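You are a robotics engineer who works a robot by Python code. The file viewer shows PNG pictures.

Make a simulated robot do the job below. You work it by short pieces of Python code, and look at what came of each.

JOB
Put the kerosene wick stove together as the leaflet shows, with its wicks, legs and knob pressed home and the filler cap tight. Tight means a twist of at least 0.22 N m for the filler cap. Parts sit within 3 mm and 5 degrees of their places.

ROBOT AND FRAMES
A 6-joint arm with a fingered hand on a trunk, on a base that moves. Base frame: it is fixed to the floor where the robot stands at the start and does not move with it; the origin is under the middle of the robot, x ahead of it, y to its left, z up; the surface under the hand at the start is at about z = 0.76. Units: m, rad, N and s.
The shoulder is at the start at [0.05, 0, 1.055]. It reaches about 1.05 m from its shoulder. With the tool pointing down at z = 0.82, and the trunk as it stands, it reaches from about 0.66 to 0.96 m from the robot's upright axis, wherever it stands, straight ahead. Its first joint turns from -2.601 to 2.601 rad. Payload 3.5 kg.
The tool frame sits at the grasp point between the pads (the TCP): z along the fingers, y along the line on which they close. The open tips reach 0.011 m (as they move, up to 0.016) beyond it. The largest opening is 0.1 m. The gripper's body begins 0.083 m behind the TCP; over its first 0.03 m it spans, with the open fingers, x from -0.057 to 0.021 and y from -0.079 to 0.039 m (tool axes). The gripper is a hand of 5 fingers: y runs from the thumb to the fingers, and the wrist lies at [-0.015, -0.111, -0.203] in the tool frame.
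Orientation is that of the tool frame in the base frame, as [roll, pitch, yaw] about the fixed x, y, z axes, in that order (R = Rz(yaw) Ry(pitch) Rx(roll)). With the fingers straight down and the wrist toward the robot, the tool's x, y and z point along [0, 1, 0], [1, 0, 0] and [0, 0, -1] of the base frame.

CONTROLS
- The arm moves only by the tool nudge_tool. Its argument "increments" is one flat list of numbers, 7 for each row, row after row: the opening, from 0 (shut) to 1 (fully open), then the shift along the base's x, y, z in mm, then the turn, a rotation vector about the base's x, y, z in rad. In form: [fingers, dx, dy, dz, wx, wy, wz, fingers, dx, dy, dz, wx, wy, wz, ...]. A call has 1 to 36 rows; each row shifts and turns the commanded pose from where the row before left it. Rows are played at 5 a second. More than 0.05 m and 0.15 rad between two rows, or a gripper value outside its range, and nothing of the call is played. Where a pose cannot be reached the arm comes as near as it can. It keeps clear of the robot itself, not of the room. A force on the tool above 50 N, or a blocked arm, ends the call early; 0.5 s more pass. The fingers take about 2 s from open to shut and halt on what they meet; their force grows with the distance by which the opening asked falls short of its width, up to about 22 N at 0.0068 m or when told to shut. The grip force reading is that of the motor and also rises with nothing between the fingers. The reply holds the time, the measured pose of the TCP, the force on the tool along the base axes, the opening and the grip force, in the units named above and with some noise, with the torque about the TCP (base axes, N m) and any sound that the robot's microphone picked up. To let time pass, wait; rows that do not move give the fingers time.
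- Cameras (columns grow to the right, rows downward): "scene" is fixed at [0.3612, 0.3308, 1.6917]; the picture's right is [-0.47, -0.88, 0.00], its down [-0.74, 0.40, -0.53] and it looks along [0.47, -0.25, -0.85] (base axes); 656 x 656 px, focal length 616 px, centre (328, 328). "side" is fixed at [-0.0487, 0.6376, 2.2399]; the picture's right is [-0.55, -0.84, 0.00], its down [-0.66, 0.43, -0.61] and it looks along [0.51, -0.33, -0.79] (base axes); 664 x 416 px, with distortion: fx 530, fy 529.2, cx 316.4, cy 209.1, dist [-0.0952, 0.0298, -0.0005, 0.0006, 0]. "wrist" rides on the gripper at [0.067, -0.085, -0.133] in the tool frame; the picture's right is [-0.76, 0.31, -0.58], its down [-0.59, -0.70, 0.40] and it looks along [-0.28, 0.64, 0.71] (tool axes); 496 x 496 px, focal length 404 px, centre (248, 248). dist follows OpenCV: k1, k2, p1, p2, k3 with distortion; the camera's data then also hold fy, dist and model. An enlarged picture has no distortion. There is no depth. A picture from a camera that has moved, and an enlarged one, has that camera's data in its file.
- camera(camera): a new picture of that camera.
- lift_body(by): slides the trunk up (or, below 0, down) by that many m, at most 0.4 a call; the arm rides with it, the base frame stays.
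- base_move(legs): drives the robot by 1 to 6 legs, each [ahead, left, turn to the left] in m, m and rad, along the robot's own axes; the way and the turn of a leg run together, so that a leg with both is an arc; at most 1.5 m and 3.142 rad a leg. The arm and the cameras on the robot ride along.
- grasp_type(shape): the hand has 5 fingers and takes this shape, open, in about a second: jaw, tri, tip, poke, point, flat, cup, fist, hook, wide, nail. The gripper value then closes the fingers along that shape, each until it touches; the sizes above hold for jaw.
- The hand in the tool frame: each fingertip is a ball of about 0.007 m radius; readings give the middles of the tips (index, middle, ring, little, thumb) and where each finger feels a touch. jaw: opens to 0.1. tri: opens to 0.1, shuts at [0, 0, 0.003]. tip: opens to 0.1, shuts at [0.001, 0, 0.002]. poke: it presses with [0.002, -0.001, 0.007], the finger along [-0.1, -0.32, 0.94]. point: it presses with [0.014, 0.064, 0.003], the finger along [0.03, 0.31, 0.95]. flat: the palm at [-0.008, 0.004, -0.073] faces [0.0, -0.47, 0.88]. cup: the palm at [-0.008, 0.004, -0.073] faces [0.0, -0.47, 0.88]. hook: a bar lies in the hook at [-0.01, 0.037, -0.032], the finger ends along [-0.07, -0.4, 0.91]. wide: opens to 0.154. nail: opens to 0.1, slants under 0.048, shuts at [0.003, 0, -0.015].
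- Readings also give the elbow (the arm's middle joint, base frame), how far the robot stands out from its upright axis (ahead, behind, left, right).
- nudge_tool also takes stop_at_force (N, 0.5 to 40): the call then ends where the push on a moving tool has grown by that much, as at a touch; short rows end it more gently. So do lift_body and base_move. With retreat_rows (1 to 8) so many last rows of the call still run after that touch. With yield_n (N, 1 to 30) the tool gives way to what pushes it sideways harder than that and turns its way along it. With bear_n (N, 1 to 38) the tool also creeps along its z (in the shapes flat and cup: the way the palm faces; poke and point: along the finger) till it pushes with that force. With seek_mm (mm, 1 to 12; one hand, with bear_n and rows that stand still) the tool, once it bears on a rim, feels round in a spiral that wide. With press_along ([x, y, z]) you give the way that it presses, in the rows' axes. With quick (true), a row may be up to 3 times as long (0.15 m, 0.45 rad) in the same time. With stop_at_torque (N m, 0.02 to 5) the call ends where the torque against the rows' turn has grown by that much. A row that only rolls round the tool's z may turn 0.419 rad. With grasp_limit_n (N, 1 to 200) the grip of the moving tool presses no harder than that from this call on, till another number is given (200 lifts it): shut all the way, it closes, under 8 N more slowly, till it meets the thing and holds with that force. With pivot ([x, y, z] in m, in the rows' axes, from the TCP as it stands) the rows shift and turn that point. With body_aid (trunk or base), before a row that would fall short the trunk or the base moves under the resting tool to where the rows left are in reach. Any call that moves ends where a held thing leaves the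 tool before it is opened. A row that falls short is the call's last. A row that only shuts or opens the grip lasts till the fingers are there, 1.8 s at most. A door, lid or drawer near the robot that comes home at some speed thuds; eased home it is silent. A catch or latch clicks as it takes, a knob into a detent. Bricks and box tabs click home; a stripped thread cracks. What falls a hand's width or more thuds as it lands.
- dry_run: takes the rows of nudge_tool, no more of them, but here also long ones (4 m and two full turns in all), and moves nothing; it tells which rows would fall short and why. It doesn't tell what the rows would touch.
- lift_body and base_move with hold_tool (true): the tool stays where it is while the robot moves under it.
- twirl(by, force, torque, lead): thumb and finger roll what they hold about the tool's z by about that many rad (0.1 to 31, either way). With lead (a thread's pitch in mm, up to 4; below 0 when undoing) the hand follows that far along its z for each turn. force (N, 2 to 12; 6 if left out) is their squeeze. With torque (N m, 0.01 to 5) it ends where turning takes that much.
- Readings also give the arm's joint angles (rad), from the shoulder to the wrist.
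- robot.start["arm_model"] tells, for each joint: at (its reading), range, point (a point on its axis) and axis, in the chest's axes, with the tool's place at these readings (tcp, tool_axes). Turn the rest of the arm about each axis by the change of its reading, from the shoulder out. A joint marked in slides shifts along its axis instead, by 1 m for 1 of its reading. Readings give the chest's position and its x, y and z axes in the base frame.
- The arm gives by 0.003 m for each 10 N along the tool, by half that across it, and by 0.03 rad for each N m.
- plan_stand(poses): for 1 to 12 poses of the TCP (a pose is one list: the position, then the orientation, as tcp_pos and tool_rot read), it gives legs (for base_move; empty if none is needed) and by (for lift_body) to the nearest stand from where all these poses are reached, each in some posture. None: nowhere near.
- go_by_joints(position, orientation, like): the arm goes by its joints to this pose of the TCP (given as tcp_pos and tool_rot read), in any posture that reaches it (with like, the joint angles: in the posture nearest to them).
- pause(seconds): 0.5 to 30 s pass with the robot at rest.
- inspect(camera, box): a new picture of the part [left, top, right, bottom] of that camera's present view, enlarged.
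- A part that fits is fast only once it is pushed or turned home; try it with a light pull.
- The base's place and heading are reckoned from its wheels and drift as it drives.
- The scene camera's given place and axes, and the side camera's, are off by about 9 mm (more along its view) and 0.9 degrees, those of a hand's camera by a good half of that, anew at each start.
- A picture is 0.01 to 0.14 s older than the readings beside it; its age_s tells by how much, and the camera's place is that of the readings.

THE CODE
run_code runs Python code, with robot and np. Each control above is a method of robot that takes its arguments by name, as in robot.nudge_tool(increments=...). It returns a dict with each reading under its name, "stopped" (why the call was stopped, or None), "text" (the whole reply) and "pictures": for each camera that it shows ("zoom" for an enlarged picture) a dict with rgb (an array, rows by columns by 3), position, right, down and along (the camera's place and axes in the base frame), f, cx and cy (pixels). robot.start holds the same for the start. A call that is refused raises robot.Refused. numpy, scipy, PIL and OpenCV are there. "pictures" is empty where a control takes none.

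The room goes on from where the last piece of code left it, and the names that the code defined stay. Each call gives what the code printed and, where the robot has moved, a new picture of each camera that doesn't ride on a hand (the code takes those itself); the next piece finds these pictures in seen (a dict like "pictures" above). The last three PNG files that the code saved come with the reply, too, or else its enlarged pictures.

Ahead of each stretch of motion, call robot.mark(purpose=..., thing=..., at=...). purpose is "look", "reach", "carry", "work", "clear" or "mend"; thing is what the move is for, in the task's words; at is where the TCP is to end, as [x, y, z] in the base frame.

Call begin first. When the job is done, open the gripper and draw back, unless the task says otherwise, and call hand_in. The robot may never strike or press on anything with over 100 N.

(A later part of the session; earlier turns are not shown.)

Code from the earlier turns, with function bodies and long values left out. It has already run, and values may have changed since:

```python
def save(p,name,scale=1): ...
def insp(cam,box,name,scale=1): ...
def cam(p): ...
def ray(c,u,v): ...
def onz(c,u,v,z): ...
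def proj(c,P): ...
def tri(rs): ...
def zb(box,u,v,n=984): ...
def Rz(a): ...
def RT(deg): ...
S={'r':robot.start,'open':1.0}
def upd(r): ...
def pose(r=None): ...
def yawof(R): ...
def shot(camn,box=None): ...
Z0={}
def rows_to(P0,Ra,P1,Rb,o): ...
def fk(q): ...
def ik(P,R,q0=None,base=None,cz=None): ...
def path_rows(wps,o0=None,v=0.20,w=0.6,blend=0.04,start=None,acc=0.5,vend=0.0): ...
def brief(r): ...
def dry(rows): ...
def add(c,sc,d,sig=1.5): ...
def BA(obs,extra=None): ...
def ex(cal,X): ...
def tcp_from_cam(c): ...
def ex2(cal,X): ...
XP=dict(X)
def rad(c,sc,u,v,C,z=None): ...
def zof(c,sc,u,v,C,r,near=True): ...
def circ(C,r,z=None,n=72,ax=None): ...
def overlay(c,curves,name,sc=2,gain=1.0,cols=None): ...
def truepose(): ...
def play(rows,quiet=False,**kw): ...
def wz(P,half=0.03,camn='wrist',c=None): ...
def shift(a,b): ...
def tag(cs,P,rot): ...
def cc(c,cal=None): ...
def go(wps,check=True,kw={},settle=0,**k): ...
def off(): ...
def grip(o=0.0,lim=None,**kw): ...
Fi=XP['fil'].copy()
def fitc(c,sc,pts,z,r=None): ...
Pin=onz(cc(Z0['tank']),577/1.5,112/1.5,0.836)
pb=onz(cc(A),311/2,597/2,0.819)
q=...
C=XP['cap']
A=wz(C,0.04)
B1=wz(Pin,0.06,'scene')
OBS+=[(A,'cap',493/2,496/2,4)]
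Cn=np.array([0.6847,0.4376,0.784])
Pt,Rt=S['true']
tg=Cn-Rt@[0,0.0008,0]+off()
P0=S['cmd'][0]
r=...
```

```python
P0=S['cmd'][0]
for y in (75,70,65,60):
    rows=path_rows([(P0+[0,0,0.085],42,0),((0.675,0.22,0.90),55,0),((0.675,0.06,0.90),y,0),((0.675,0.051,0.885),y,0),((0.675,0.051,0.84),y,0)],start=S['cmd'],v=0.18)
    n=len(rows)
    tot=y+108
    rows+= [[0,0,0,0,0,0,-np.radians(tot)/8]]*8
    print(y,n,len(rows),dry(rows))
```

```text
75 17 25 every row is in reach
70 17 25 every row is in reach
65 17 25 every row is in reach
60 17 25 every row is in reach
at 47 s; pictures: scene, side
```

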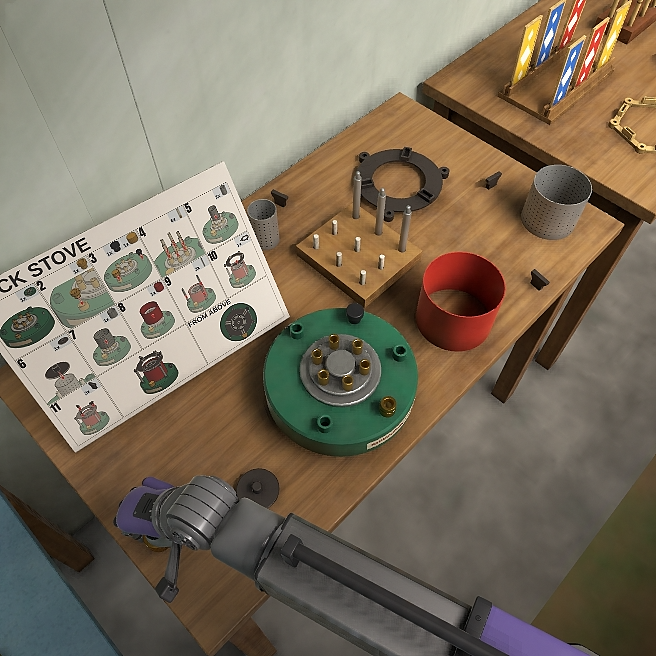

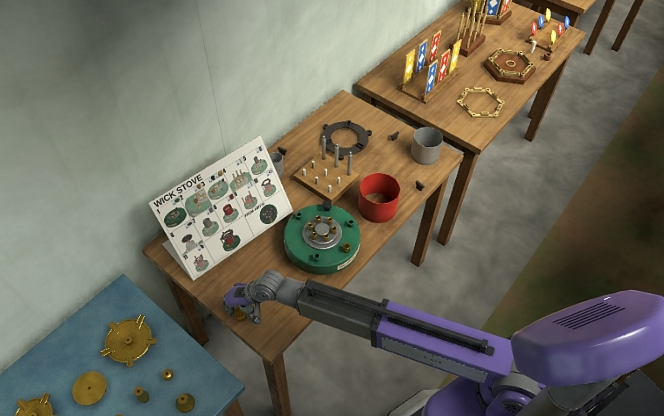

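```python
robot.mark(purpose='carry',thing='filler cap',at=[0.675,0.053,0.845])
Fi=np.array([0.6745,0.0512,0.8415]); oc=np.array([-0.001,-0.003,0])
T=Fi-RT(72)@oc
r=go([(P0+[0,0,0.085],42,0),((0.675,0.22,0.902),55,0),((T[0],T[1]+0.008,0.902),72,0),((T[0],T[1],0.884),72,0)],v=0.18,settle=1)
print(r['fingertips'],r['joint angles'])
Pt,Rt=S['true']
A=wz(Pt+[0,0,-0.022],0.05); overlay(A,[circ(Fi,.012),circ(Fi,.013,z=.82),circ(Pt+Rt@(oc+[0,0,-0.0065]),.019),circ(Pt+Rt@(oc+[0,0,0.0175]),.0195)],'a.png',gain=1.5)
save(S['w'],'b.png',2)
```

```text
t 50.6 P [0.6758 0.0523 0.8823] yaw 72.2 tilt [-0.3  -0.08] F [-0.2, -0.6, -0.8] T [0.01, 0.03, 0.01] gap 0.0243 g 22.6 stop None
   | touch: [[0.007, 0.0137, 0.0046], [-0.0087, 0.0155, 0.0038], -, -, [-0.0008, -0.021, 0.0031]]
   | joints allow a turn about the tool's z of: [3.142, 0.0]
   true [0.6745 0.0532 0.8837] err mm [-0.  -1.1 -0.3] rot [-0.4   0.08] yaw 72.16
[[0.0093, 0.018, 0.0035], [-0.0095, 0.0197, 0.0045], [-0.0232, -0.0188, -0.0554], [-0.0313, -0.0167, -0.0635], [-0.0013, -0.0258, 0.0033]] [0.093, 1.623, 0.0, 0.127, 0.627, -1.484, -1.365]
at 51 s; pictures: scene, side, a.png, b.png
```

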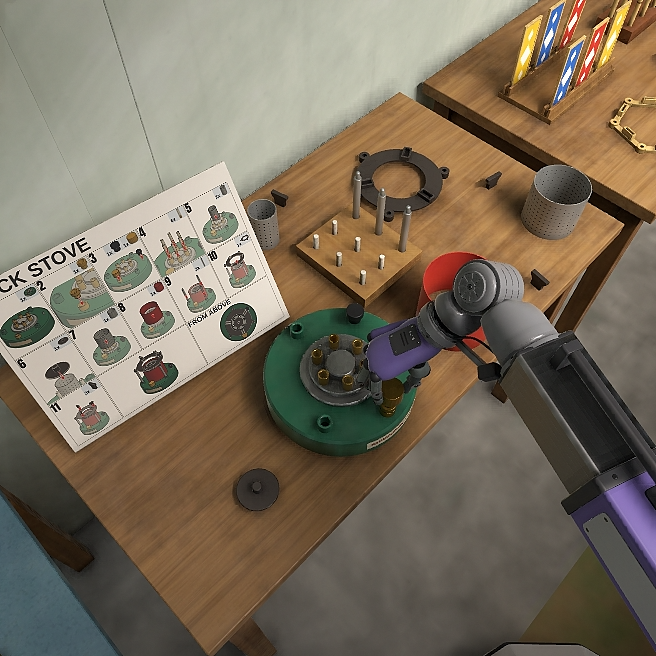

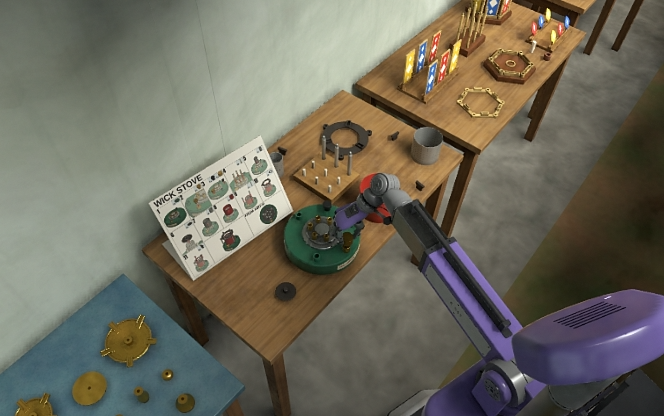

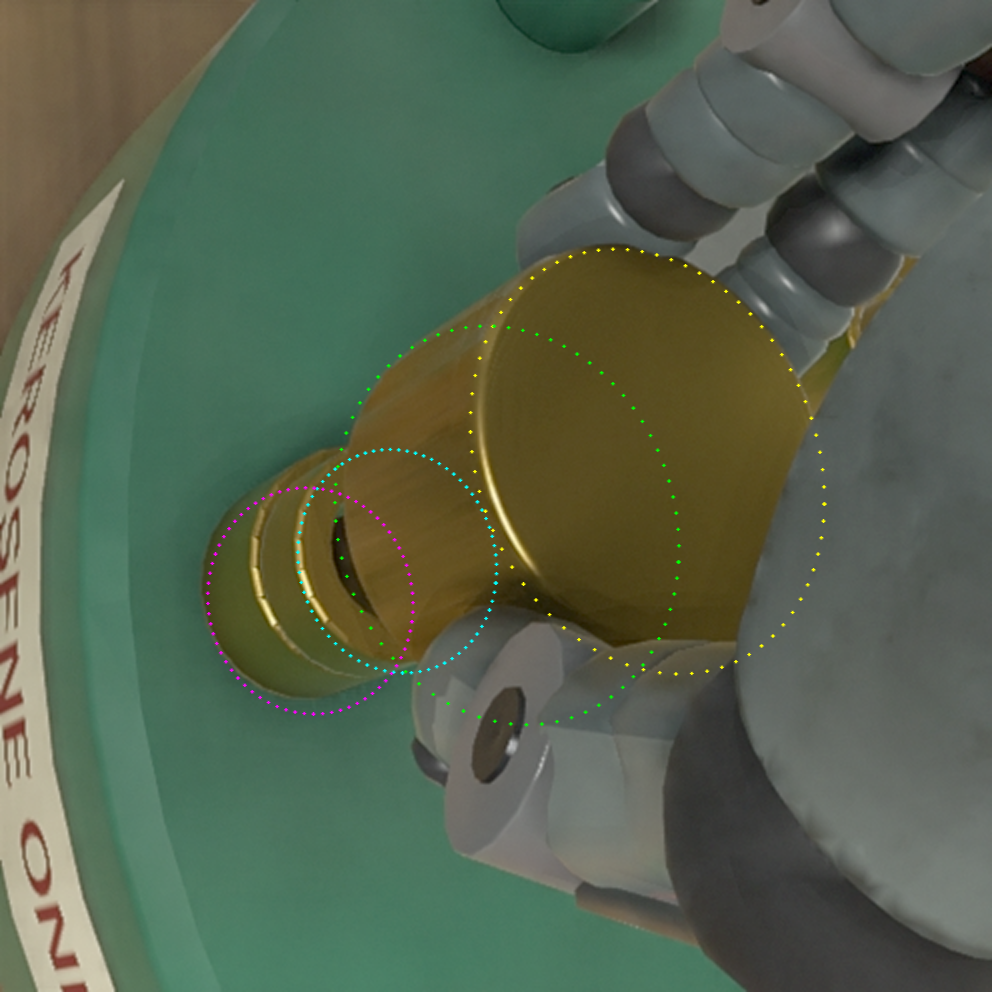

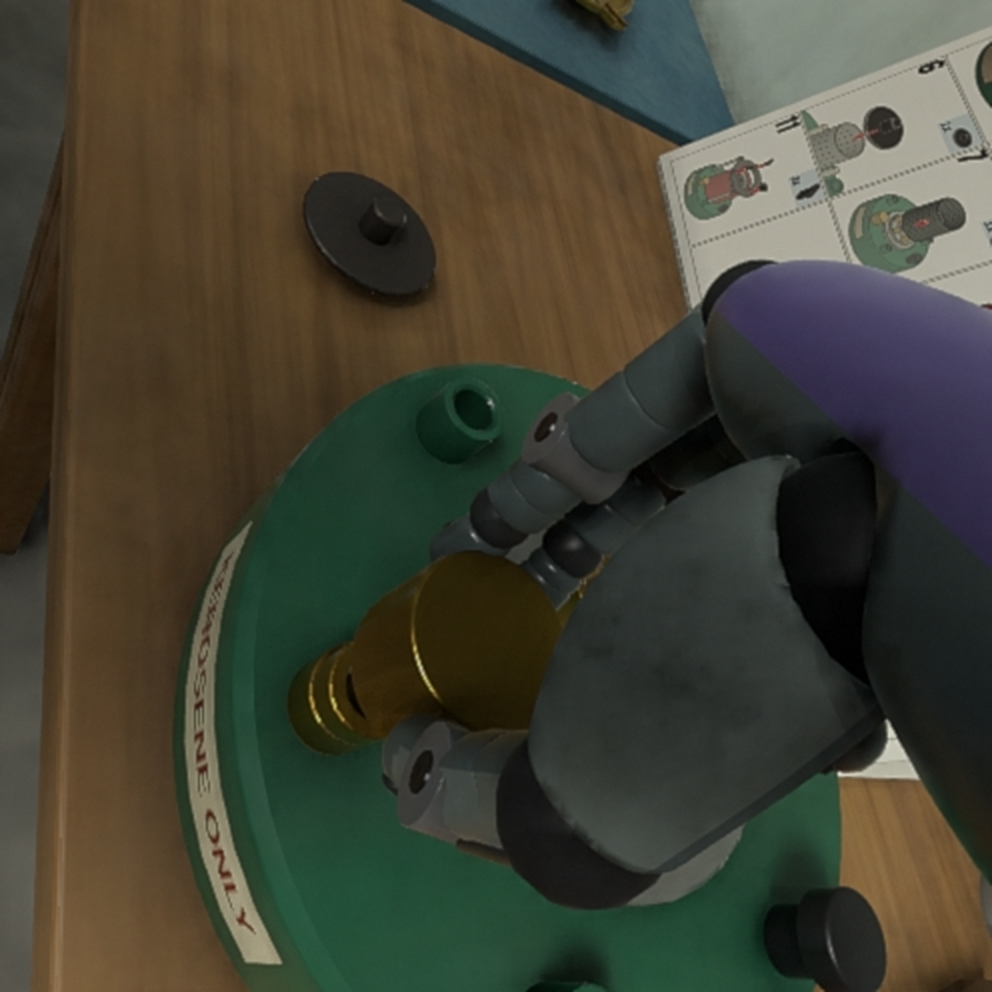

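```python
Wd=wz([0.676,0.278,0.775],0.05); Wsa=wz(XP['sA'],0.025); Wk=wz(Pin,0.03); Wcap=A
cn,rn,e=fitc(A,2,[(203,585),(215,645),(260,687),(310,698),(220,520),(260,483)],0.820,0.013); print(cn,rn,e)
ci,rn,e=fitc(A,2,[(296,550),(305,595),(335,635),(305,500),(370,658)],0.8415,0.0118); print(ci,rn,e)
cb,rb,e=fitc(A,2,[(344,490),(350,550),(375,610),(410,650),(360,415),(400,365)],Pt[2]-0.0172,0.0193); print(cb,rb,e,Rt.T@(cb-Pt))
ct,rb,e=fitc(A,2,[(478,420),(490,490),(535,570),(490,330),(540,262),(620,244),(720,282),(800,385)],Pt[2]+0.0065); print(ct,rb,e,Rt.T@(ct-Pt))
d=(cn+ci)/2-(cb+ct)/2; print(d)
tg=S['cmd'][0]+[d[0],d[1],0]
r=go([((tg[0],tg[1],0.864),None,0)],v=0.06)
r=play([[0,0,0,-3,0,0,0]]*11,stop_at_force=4)
Pt,Rt=S['true']
A=wz(Pt+[0,0,-0.008],0.045); overlay(A,[circ(cn,.0193)],'a.png',gain=1.5)
save(Wd,'b.png',2); save(Wsa,'c.png',2)
```

```text
[0.6734 0.0526 0.82  ] 0.013 0.0003037763480907528
[0.6739 0.0519 0.8415] 0.0118 0.00010083857807258872
[0.6751 0.0507 0.8665] 0.0193 0.0004472095538029866 [-0.0014 -0.0021  0.0172]
[0.6743 0.0515 0.8902] 0.0184064626430046 0.0002842644471207842 [-0.0004 -0.0017 -0.0065]
[-0.001   0.0012 -0.0476]
t 51.5 P [0.6737 0.055  0.8638] yaw 72.3 tilt [-0.36  0.11] F [-0.9, 0.0, -0.1] T [0.0, 0.01, -0.05] gap 0.0243 g 21.9 stop None
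   | touch: [[0.0072, 0.0144, 0.0033], [-0.0084, 0.0145, 0.0039], -, -, [-0.0011, -0.0217, 0.0032]]
   | joints allow a turn about the tool's z of: [3.316, -1.047]
   true [0.6723 0.0545 0.863 ] err mm [-1.2 -1.1 -1. ] rot [-0.39  0.03] yaw 72.25
t 53.7 P [0.6739 0.0547 0.8438] yaw 72.1 tilt [-0.32 -0.14] F [0.1, 2.0, 0.5] T [0.05, 0.03, 0.0] gap 0.0242 g 22.1 stop stopped in row 9: the force on the tool changed by as much as was asked; the commanded pose now lies on the row's line, as far along as the tool got
   | touch: [[0.0069, 0.0149, 0.0047], [-0.0074, 0.0149, 0.0035], -, -, [-0.0013, -0.0207, 0.0032]]
   | joints allow a turn about the tool's z of: [3.316, -1.047]
   | stopped in row 9: the force on the tool changed by as much as was asked; the commanded pose now lies on the row's line, as far along as the tool got
   true [0.6733 0.0546 0.8426] err mm [0. 0. 0.] rot [-0.37 -0.03] yaw 72.15
at 54 s; pictures: scene, side, a.png, b.png, c.png
```

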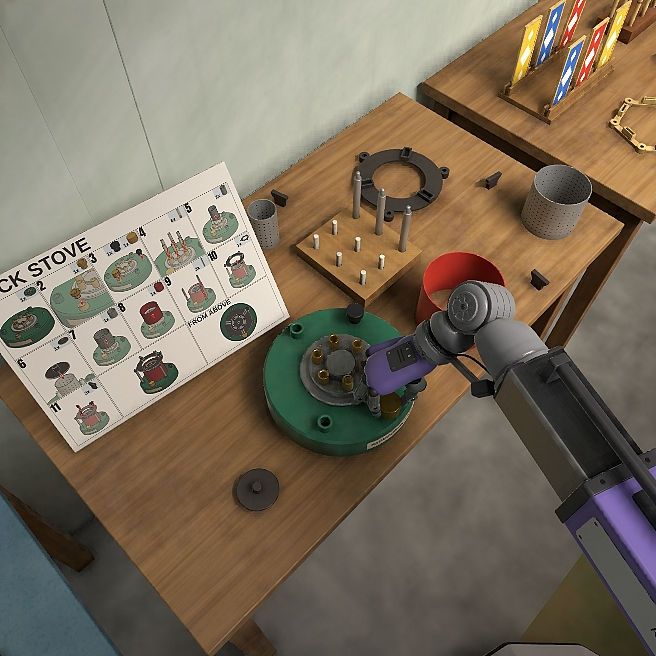

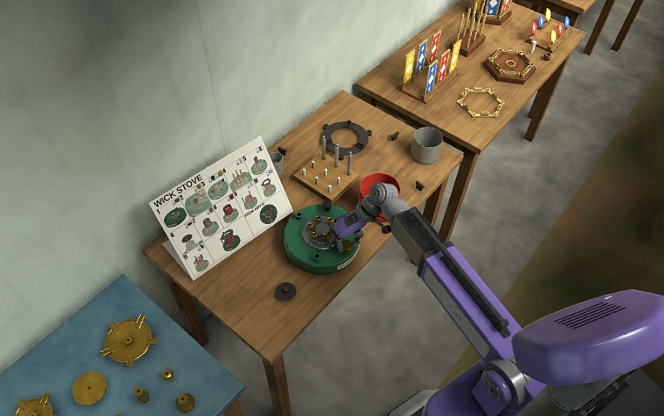

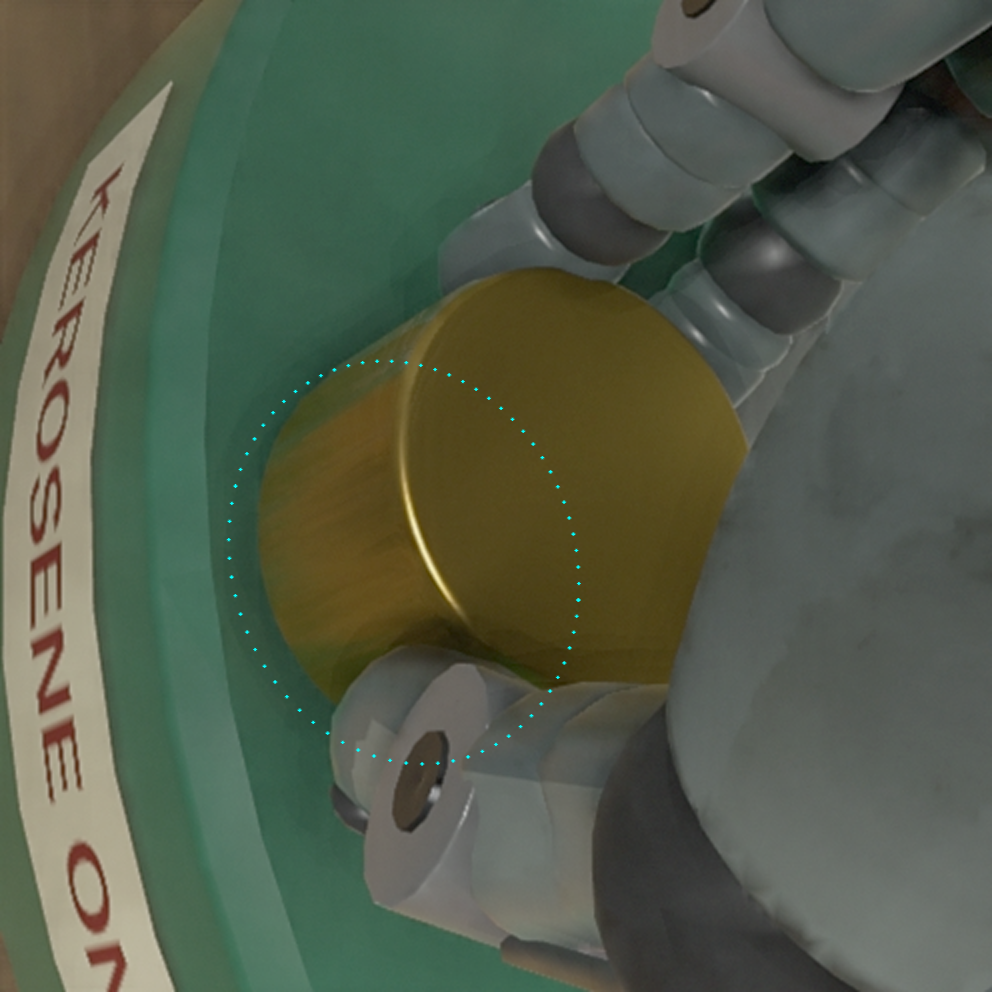

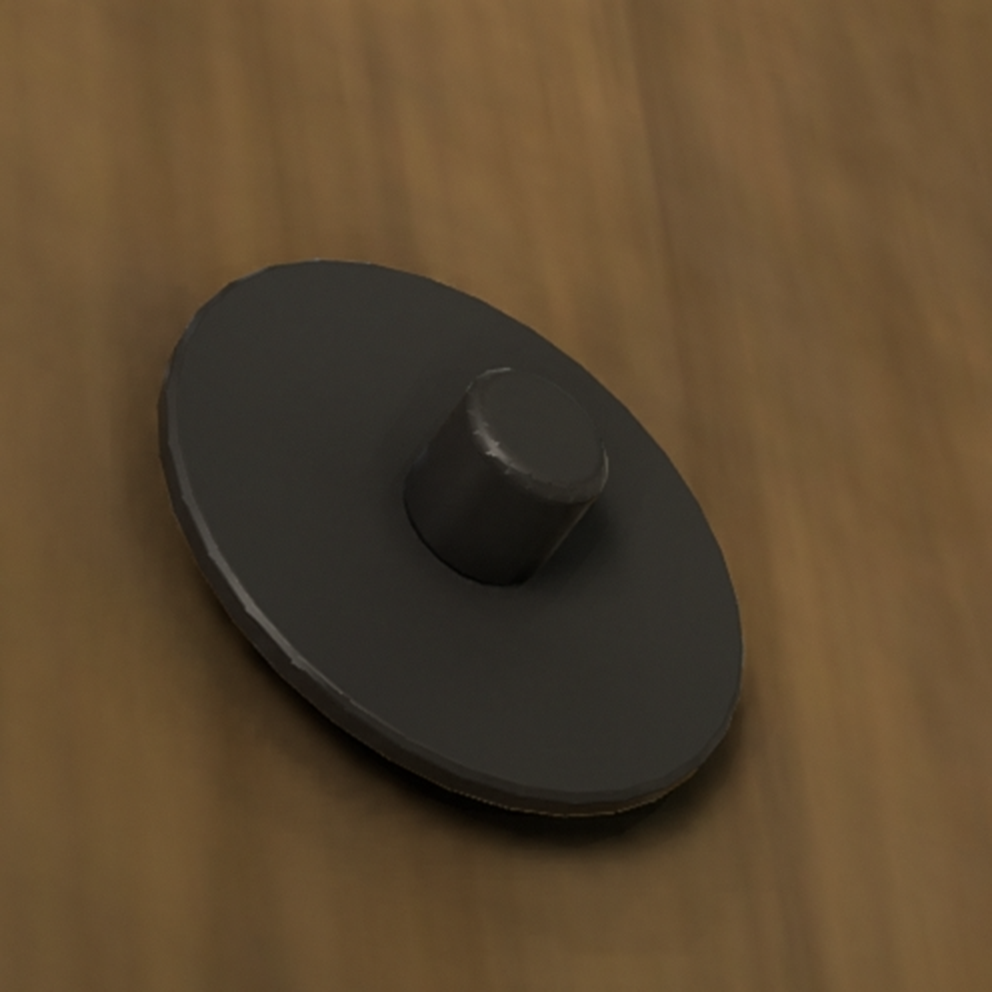

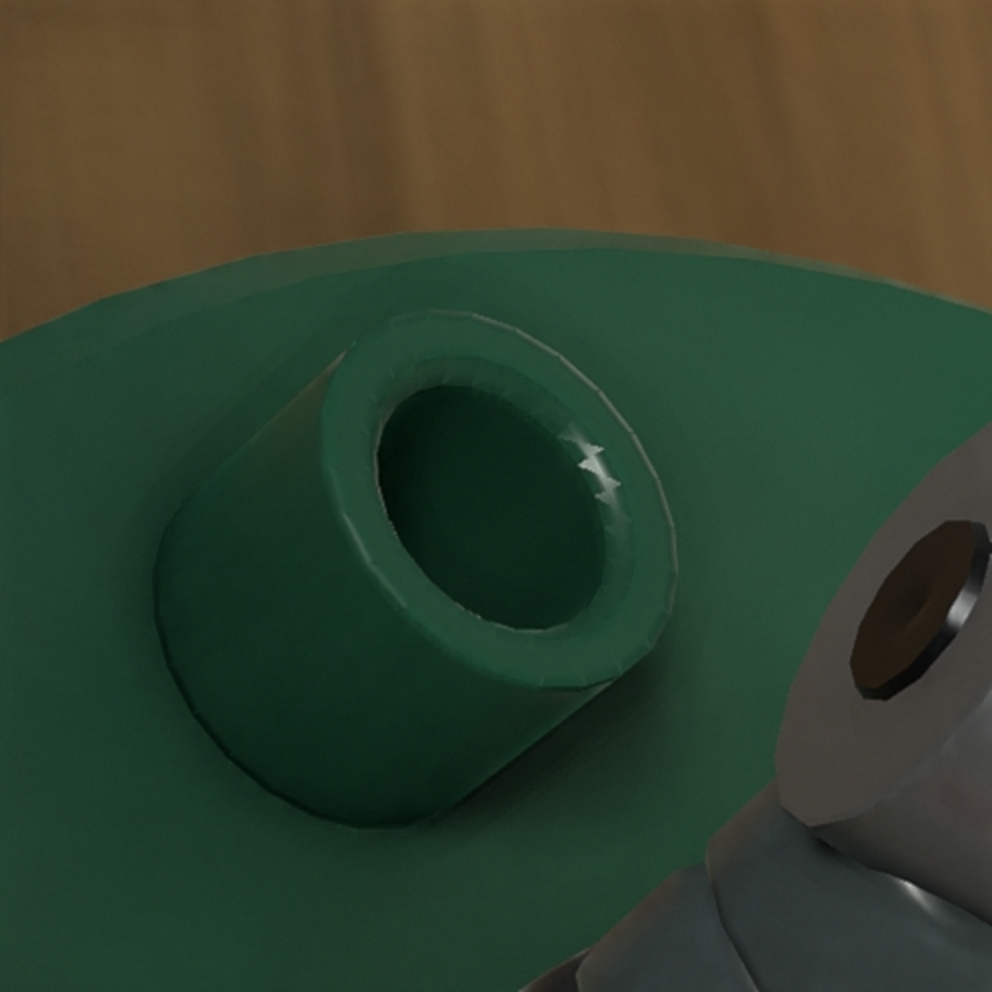

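```python
OBS+=[(Wsa,'sA',499/2,498/2,5),(Wd,'disck',538/2,434/2,3),(Z0['left'],'disck',809/1.5,312/1.5,1.5)]
Pt,Rt=S['true']; oc=np.array([-0.0008,-0.0024,0])
robot.mark(purpose='work',thing='filler cap',at=[float(x) for x in Pt])
n=26; a=np.radians(177)/n
r=play([[0,0,0,0,0,0,-a]]*n,pivot=[float(x) for x in Rt@oc],bear_n=4,stop_at_torque=0.15)
Pt,Rt=S['true']
A=wz(Pt+[0,0,-0.008],0.045); overlay(A,[circ(cn,.0193)],'a.png',gain=1.5)
```

```text
t 59.3 P [0.6728 0.0495 0.8423] yaw -104.8 tilt [ 0.3  -0.14] F [2.1, 3.2, 4.4] T [0.0, 0.02, 0.02] gap 0.0241 g 22.0 stop None
   | touch: [[0.0069, 0.0139, 0.0032], [-0.0079, 0.0138, 0.005], -, -, [-0.0006, -0.0215, 0.0028]]
   | joints allow a turn about the tool's z of: [0.349, -4.189]
   true [0.6738 0.0483 0.8417] err mm [0. 0. 0.] rot [ 0.25 -0.17] yaw -104.86
at 59 s; pictures: scene, side, a.png
```

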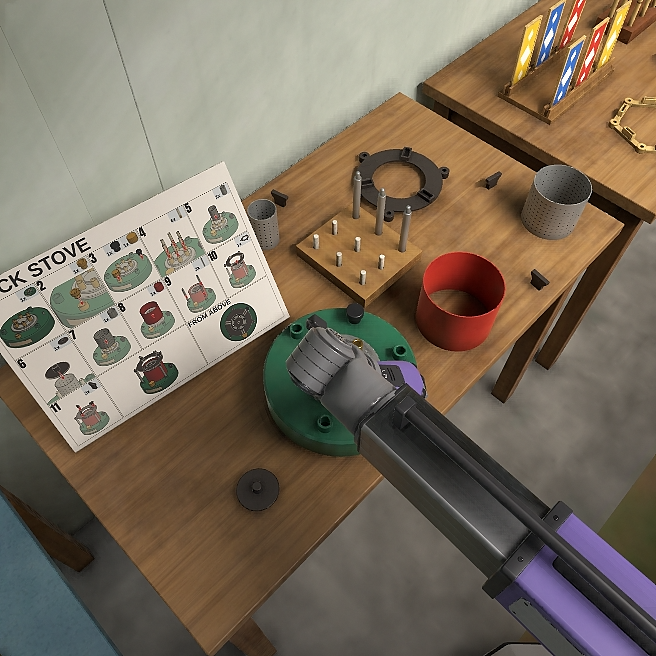

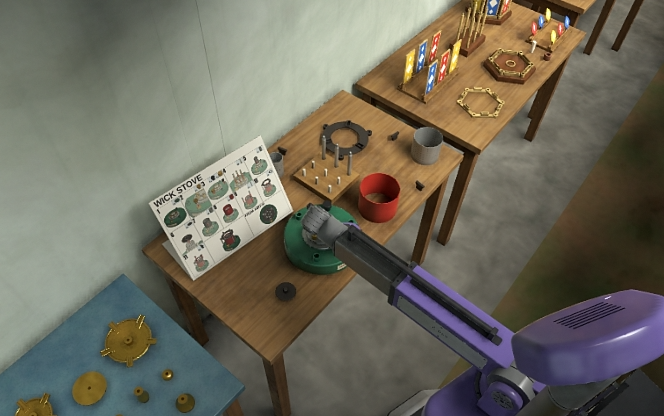

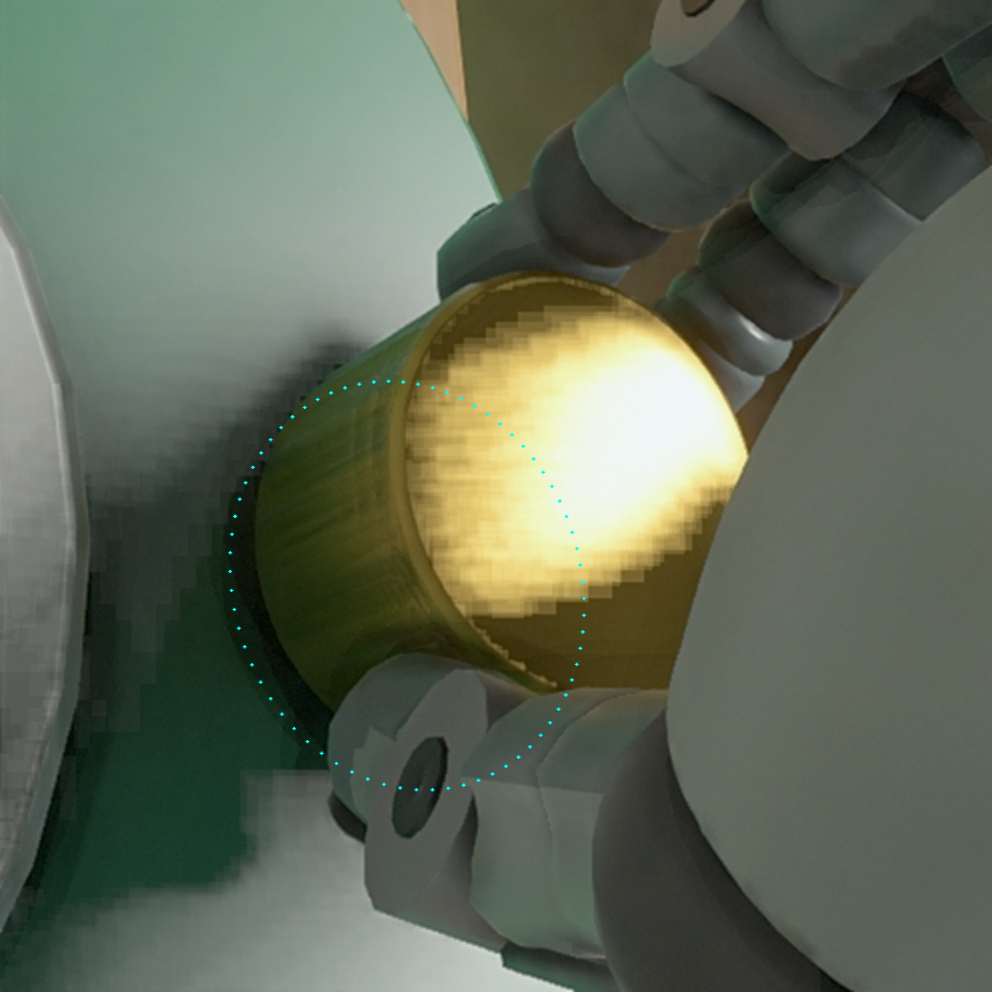

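```python
Cc=np.array([0.6738,0.0517,0.8420])
P0,Rq=S['cmd']
r=play([[0.52,0,0,0,0,0,0]],quiet=True)
print(S['true'][0])
T=Cc-RT(72)@[0,0.0006,0]
d=(T-S['true'][0])*1000; d[2]=0
tot=np.radians(72-yawof(S['cmd'][1]))
rows=[[0.52,d[0],d[1],0,0,0,0.12]]; rest=tot-0.12
wts=np.array([0.25,0.36,0.40,0.40,0.40,0.40,0.36,0.25,0.13]); wts*=rest/wts.sum()
rows+=[[0.52,0,0,0,0,0,x] for x in wts]
print(dry(rows),wts.max())
r=play(rows)
r=grip(0.0,22)
```

```text
[0.6736 0.0484 0.8415]
every row is in reach 0.40226800915951605
t 64.3 P [0.6718 0.0515 0.8412] yaw 72.0 tilt [-0.76 -0.18] F [-1.1, -0.5, 1.6] T [0.01, -0.01, 0.0] gap 0.0535 g 0.0 stop None
   | joints allow a turn about the tool's z of: [3.316, -1.047]
   true [0.6728 0.051  0.8406] err mm [-1.  0. -1.] rot [-0.6  -0.24] yaw 71.92
t 66.1 P [0.6727 0.0531 0.8402] yaw 71.8 tilt [-0.52 -0.01] F [0.3, 2.6, 0.0] T [-0.02, 0.0, 0.02] gap 0.0281 g 20.7 stop None
   | mean force: [0.35, 1.23, 0.31]
   | touch: [[0.0076, 0.018, 0.0033], [-0.0077, 0.0182, 0.005], -, -, [0.0016, -0.0176, 0.0027]]
   | joints allow a turn about the tool's z of: [3.316, -1.047]
   true [0.6733 0.052  0.84  ] err mm [-0.5  1.1 -1.7] rot [-0.6  -0.06] yaw 71.83
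   tips [0.0091, 0.0215, 0.0044] [-0.0092, 0.0214, 0.0041] [0.0, -0.0228, 0.0035]
at 66 s; pictures: scene, side
```

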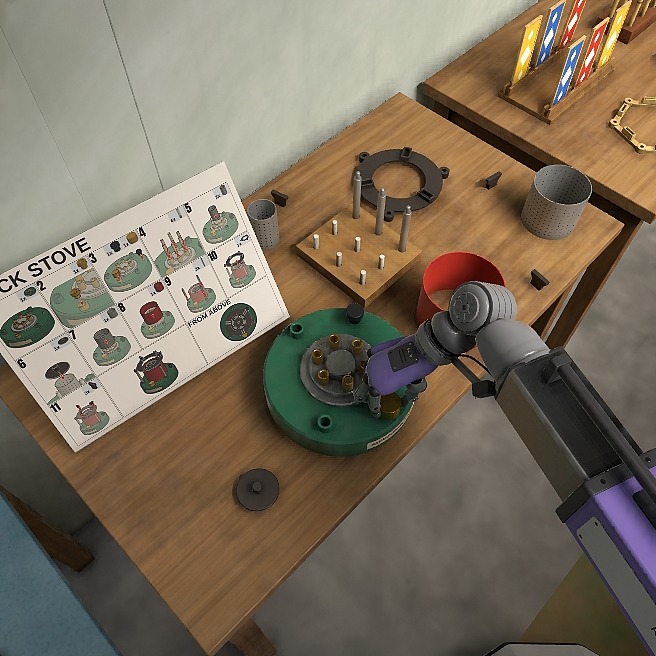

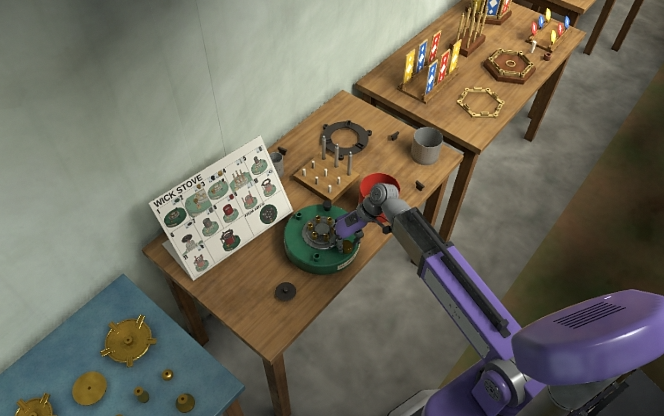

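```python
Pt,Rt=S['true']; oc=np.array([0,0.0008,0])
Sc0=shot('scene',[255,295,425,465])
r=play([[0,0,0,0,0,0,-0.085]]*36,pivot=[float(x) for x in Rt@oc],bear_n=4,stop_at_torque=0.12)
```

```text
t 73.7 P [0.6739 0.0537 0.8391] yaw -103.6 tilt [ 0.09 -0.02] F [0.5, -0.5, 3.6] T [-0.05, -0.03, 0.0] gap 0.0271 g 21.9 stop None
   | touch: [[0.0071, 0.0165, 0.0045], [-0.0078, 0.0167, 0.0037], -, -, [0.0007, -0.0177, 0.0021]]
   | joints allow a turn about the tool's z of: [0.349, -4.189]
   true [0.6751 0.0511 0.8384] err mm [0. 0. 0.] rot [0.17 0.01] yaw -103.58
at 74 s; pictures: scene, side, 196_zoom.png
```

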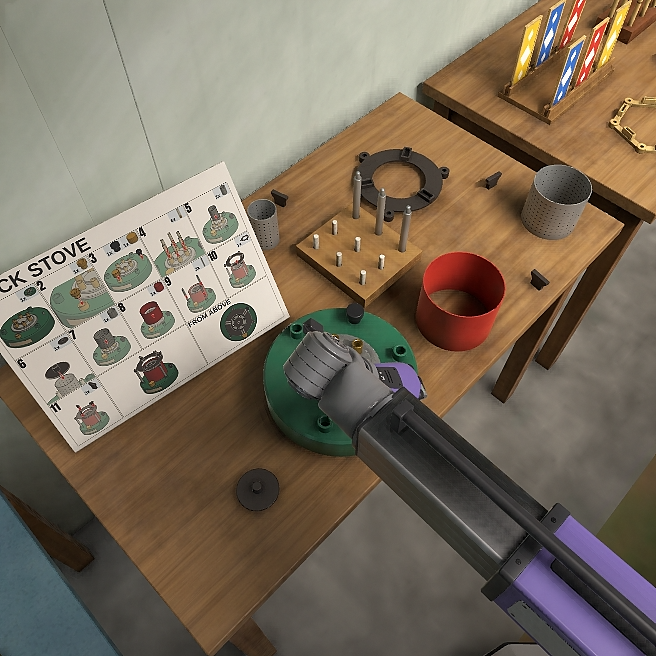

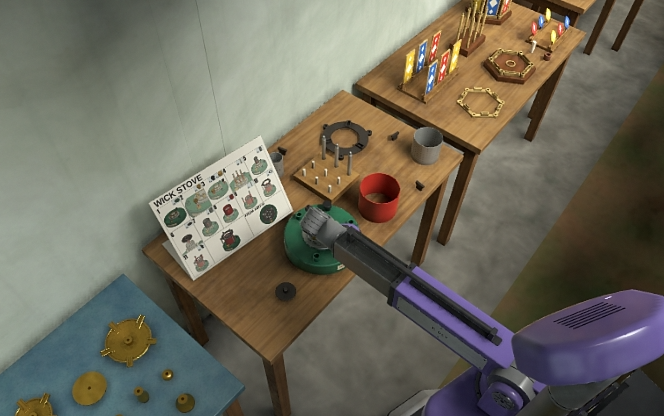

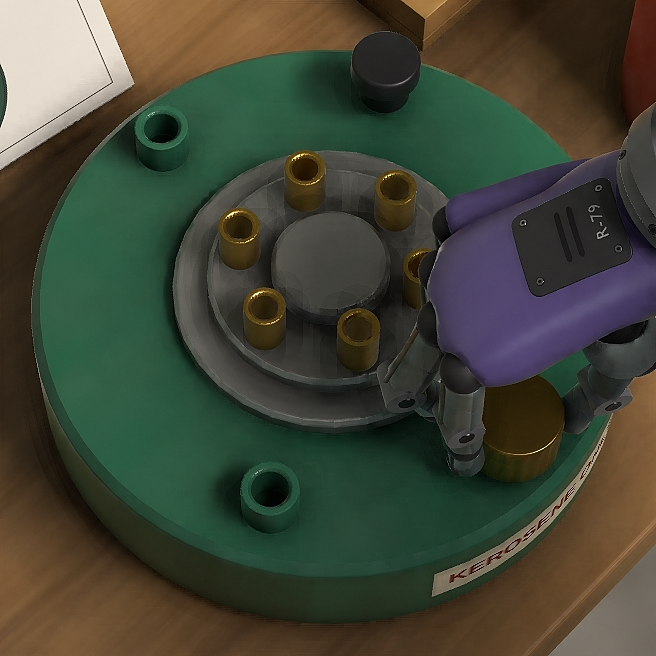

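```python
def regrip(yaw):
    r=play([[0.52,0,0,0,0,0,0]],quiet=True)
    T=Cc-RT(yaw)@[0,0.0008,0]
    d=(T-S['true'][0])*1000
    tot=np.radians(yaw-yawof(S['cmd'][1]))
    rows=[[0.52,d[0],d[1],d[2],0,0,0.12]]; rest=tot-0.12
    n=int(np.ceil(rest/0.33)); wts=np.ones(n); wts[0]=0.65; wts[-1]=0.35; wts[-2]=0.7; wts*=rest/wts.sum()
    rows+=[[0.52,0,0,0,0,0,x] for x in wts]
    t=dry(rows); print(t,wts.max()); assert t.startswith('every') and wts.max()<0.419
    play(rows); return grip(0.0,22)
Cc=np.array([0.6744,0.0518,0.8412])
r=regrip(72)
tp=np.array(r['fingertips']); 
Pt,Rt=S['true']; oc=np.array([0,(0.5*(tp[0,1]+tp[1,1])+tp[4,1])/2+0.0008,0]); print(oc)
r=play([[0,0,0,0,0,0,-0.085]]*36,pivot=[float(x) for x in Rt@oc],bear_n=4,stop_at_torque=0.12)
```

```text
every row is in reach 0.38239546077792397
t 78.3 P [0.6731 0.0529 0.8403] yaw 72.1 tilt [-0.25 -0.28] F [1.0, 0.4, -0.4] T [-0.01, -0.02, 0.05] gap 0.0551 g 0.0 stop None
   | joints allow a turn about the tool's z of: [3.316, -1.047]
   true [0.6724 0.0516 0.8398] err mm [-1.5  0.4 -1.3] rot [-0.27 -0.27] yaw 71.97
t 80.5 P [0.6731 0.0531 0.8401] yaw 72.0 tilt [-0.12 -0.08] F [-1.8, 0.8, -0.4] T [-0.03, 0.01, -0.01] gap 0.0303 g 17.9 stop None
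   | mean force: [-0.57, 0.41, 0.1]
   | touch: [[0.0056, 0.0166, 0.0039], [-0.0077, 0.017, 0.0034], -, -, [-0.001, -0.0185, 0.0035]]
   | joints allow a turn about the tool's z of: [3.316, -1.047]
   true [0.6723 0.0518 0.8396] err mm [-1.6  0.6 -1.5] rot [-0.2  -0.07] yaw 71.83
   tips [0.0091, 0.0212, 0.0039] [-0.0089, 0.0226, 0.0038] [0.0004, -0.0238, 0.003]
[ 0.     -0.0002  0.    ]
t 88.2 P [0.6758 0.0519 0.8389] yaw -103.2 tilt [ 0.11 -0.2 ] F [8.7, -2.5, 5.3] T [-0.1, -0.01, 0.03] gap 0.0283 g 22.6 stop None
   | touch: [[0.0064, 0.0172, 0.0045], [-0.0081, 0.0182, 0.0031], -, -, [0.0, -0.0189, 0.0023]]
   | joints allow a turn about the tool's z of: [0.349, -4.189]
   true [0.6753 0.051  0.8383] err mm [0. 0. 0.] rot [ 0.11 -0.33] yaw -103.24
at 88 s; pictures: scene, side
```

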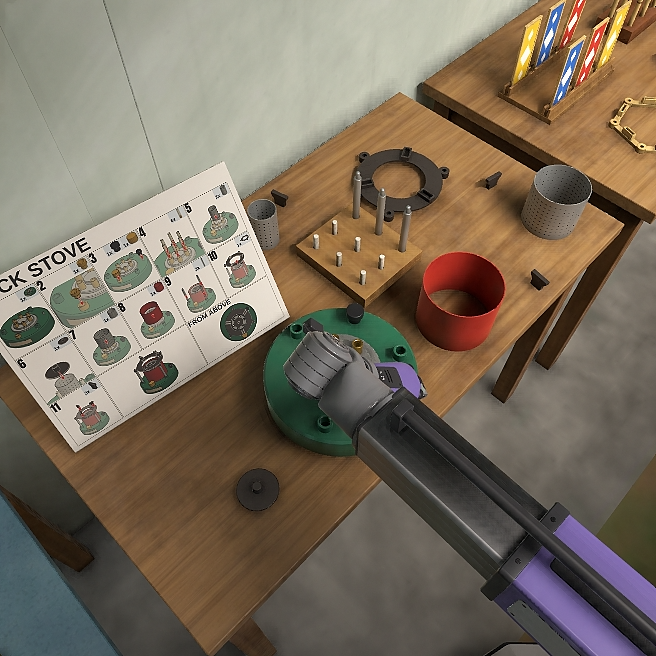

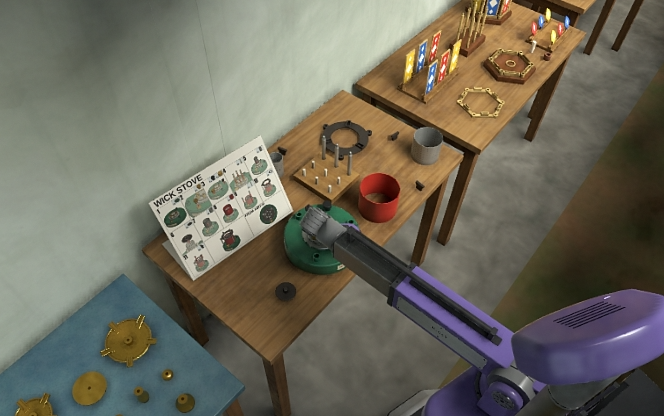

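```python
Cc=np.array([0.6755,0.0516,0.8412])
r=regrip(72)
tp=np.array(r['fingertips']); 
Pt,Rt=S['true']; oc=np.array([0,(0.5*(tp[0,1]+tp[1,1])+tp[4,1])/2+0.0008,0]); print(oc)
Sc1=shot('scene',[255,295,425,465]); print(shift({'rgb':Sc0['rgb'][60:360,60:360]},{'rgb':Sc1['rgb'][60:360,60:360]}),shift({'rgb':Z0['tank']['rgb'][60:360,60:360]},{'rgb':Sc1['rgb'][60:360,60:360]}))
A=wz(Pt+[0,0,-0.008],0.045); overlay(A,[circ(cn,.0193)],'a.png',gain=1.5)
r=play([[0,0,0,0,0,0,-0.075]]*36,pivot=[float(x) for x in Rt@oc],bear_n=4,stop_at_torque=0.12)
```

```text
every row is in reach 0.3816224835232745
t 93.5 P [0.6716 0.0513 0.8403] yaw 72.3 tilt [-0.5  -0.14] F [-1.0, 0.2, -0.5] T [-0.04, 0.0, -0.04] gap 0.054 g 0.0 stop None
   | joints allow a turn about the tool's z of: [3.316, -1.047]
   true [0.6711 0.0508 0.839 ] err mm [-2.4  1.1 -2.5] rot [-0.43 -0.18] yaw 72.27
t 95.5 P [0.6691 0.0496 0.8392] yaw 72.1 tilt [-0.49  0.1 ] F [-1.5, -0.7, 0.7] T [0.03, -0.04, -0.01] gap 0.0335 g 22.2 stop None
   | mean force: [-0.03, 0.07, 0.18]
   | touch: [[0.0071, 0.0193, 0.004], [-0.0082, 0.0198, 0.0041], -, -, [0.0003, -0.0156, 0.0015]]
   | joints allow a turn about the tool's z of: [3.316, -1.047]
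   true [0.6708 0.051  0.8385] err mm [-2.6  1.3 -3.1] rot [-0.34  0.04] yaw 72.13
   tips [0.0084, 0.0231, 0.0042] [-0.0084, 0.0251, 0.0034] [0.0012, -0.0209, 0.0023]
[0.     0.0024 0.    ]
(0.04683832575369706, 0.047492210356267606) (0.3113298191696856, 0.010958237289599992)
t 103.1 P [0.6749 0.056  0.8389] yaw -82.2 tilt [ 0.04 -0.52] F [10.9, 0.0, 5.0] T [-0.08, -0.01, 0.05] gap 0.0308 g 21.9 stop None
   | touch: [[0.0093, 0.0191, 0.0038], [-0.0068, 0.0205, 0.0036], -, -, [0.0003, -0.0152, 0.0027]]
   | joints allow a turn about the tool's z of: [0.698, -3.84]
   true [0.6734 0.0549 0.8392] err mm [0. 0. 0.] rot [ 0.07 -0.51] yaw -82.23
at 103 s; pictures: scene, side, a.png
```

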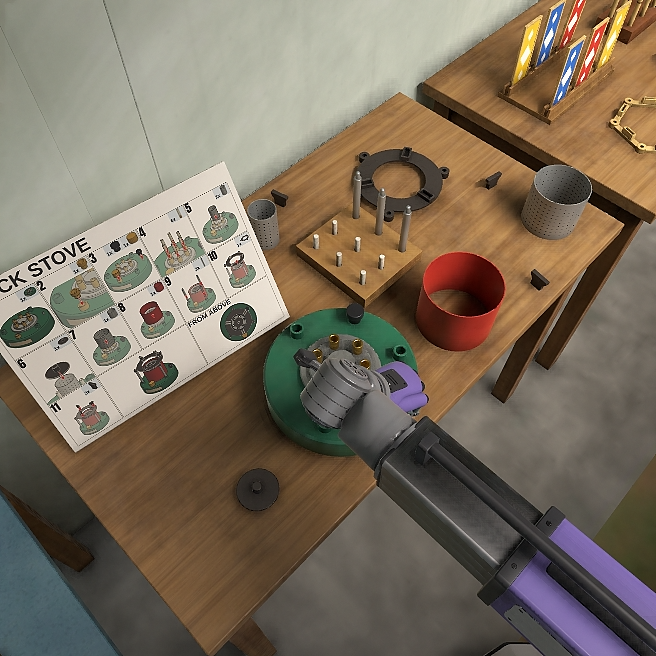

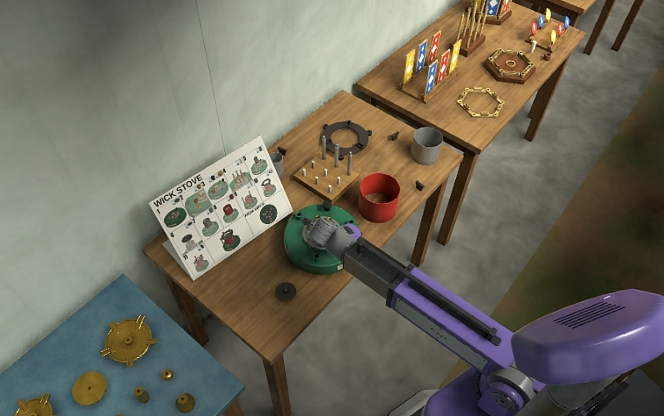

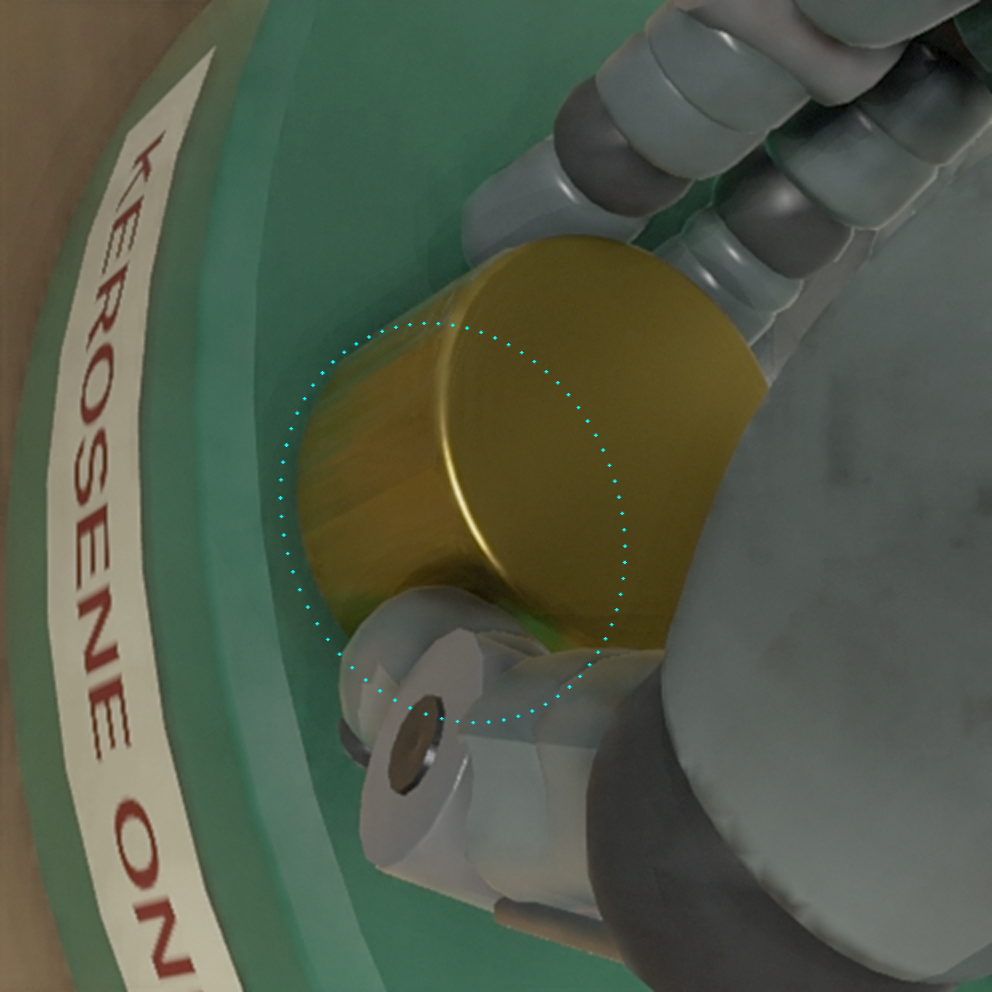

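```python
r=play([[0.52,0,0,0,0,0,0]],quiet=True); print(S['true'][0]); S['cmd']=S['true']
def swing(yaw):
    T=np.array([0.6748,0.0508,0.8412])
    d=(T-S['true'][0])*1000
    tot=np.radians(yaw-yawof(S['cmd'][1]))
    rows=[[0.52,d[0],d[1],d[2],0,0,0.12]]; rest=tot-0.12
    n=int(np.ceil(rest/0.33)); wts=np.ones(n); wts[0]=0.65; wts[-1]=0.35; wts[-2]=0.7; wts*=rest/wts.sum()
    rows+=[[0.52,0,0,0,0,0,x] for x in wts]
    t=dry(rows); assert t.startswith('every') and wts.max()<0.419
    play(rows); return grip(0.0,22)
r=swing(72)
Pt,Rt=S['true']
A=wz(Pt+[0,0,-0.008],0.045); overlay(A,[circ(cn,.0193)],'a.png',gain=1.5)
pv=np.array([0.6735,0.0526,Pt[2]])-Pt; print(pv)
r=play([[0,0,0,0,0,0,-0.085]]*36,pivot=[float(x) for x in pv],bear_n=4,stop_at_torque=0.12)
```

```text
[0.6752 0.0559 0.8375]
t 108.1 P [0.6714 0.0498 0.8415] yaw 71.3 tilt [-0.41 -0.04] F [-0.1, -0.1, 0.1] T [0.0, 0.05, 0.0] gap 0.0523 g 0.1 stop None
   | joints allow a turn about the tool's z of: [3.316, -1.047]
   true [0.6702 0.0494 0.8412] err mm [-4.6 -1.4 -0. ] rot [-0.41  0.01] yaw 71.38
t 110.2 P [0.6714 0.0501 0.8412] yaw 71.4 tilt [-0.39  0.01] F [0.0, 0.7, 1.2] T [0.04, 0.01, -0.03] gap 0.028 g 22.4 stop None
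   | mean force: [0.15, 0.62, 0.07]
   | touch: [[0.0078, 0.019, 0.0037], [-0.0078, 0.0207, 0.0036], -, -, [0.0, -0.0167, 0.0031]]
   | joints allow a turn about the tool's z of: [3.316, -1.047]
   true [0.6703 0.0496 0.8408] err mm [-4.5 -1.2 -0.4] rot [-0.34  0.07] yaw 71.29
   tips [0.0098, 0.0229, 0.0039] [-0.0107, 0.0252, 0.0038] [0.0002, -0.0202, 0.0033]
[0.0032 0.003  0.    ]
t 117.9 P [0.6765 0.0551 0.839 ] yaw -104.0 tilt [ 0.24 -0.12] F [0.1, -3.9, 4.4] T [-0.09, 0.01, 0.05] gap 0.0288 g 21.6 stop None
   | touch: [[0.0063, 0.0202, 0.0041], [-0.0079, 0.0228, 0.004], -, -, [-0.0012, -0.0148, 0.0022]]
   | joints allow a turn about the tool's z of: [0.349, -4.189]
   true [0.6767 0.0544 0.8393] err mm [0. 0. 0.] rot [ 0.22 -0.09] yaw -103.89
at 118 s; pictures: scene, side, a.png
```

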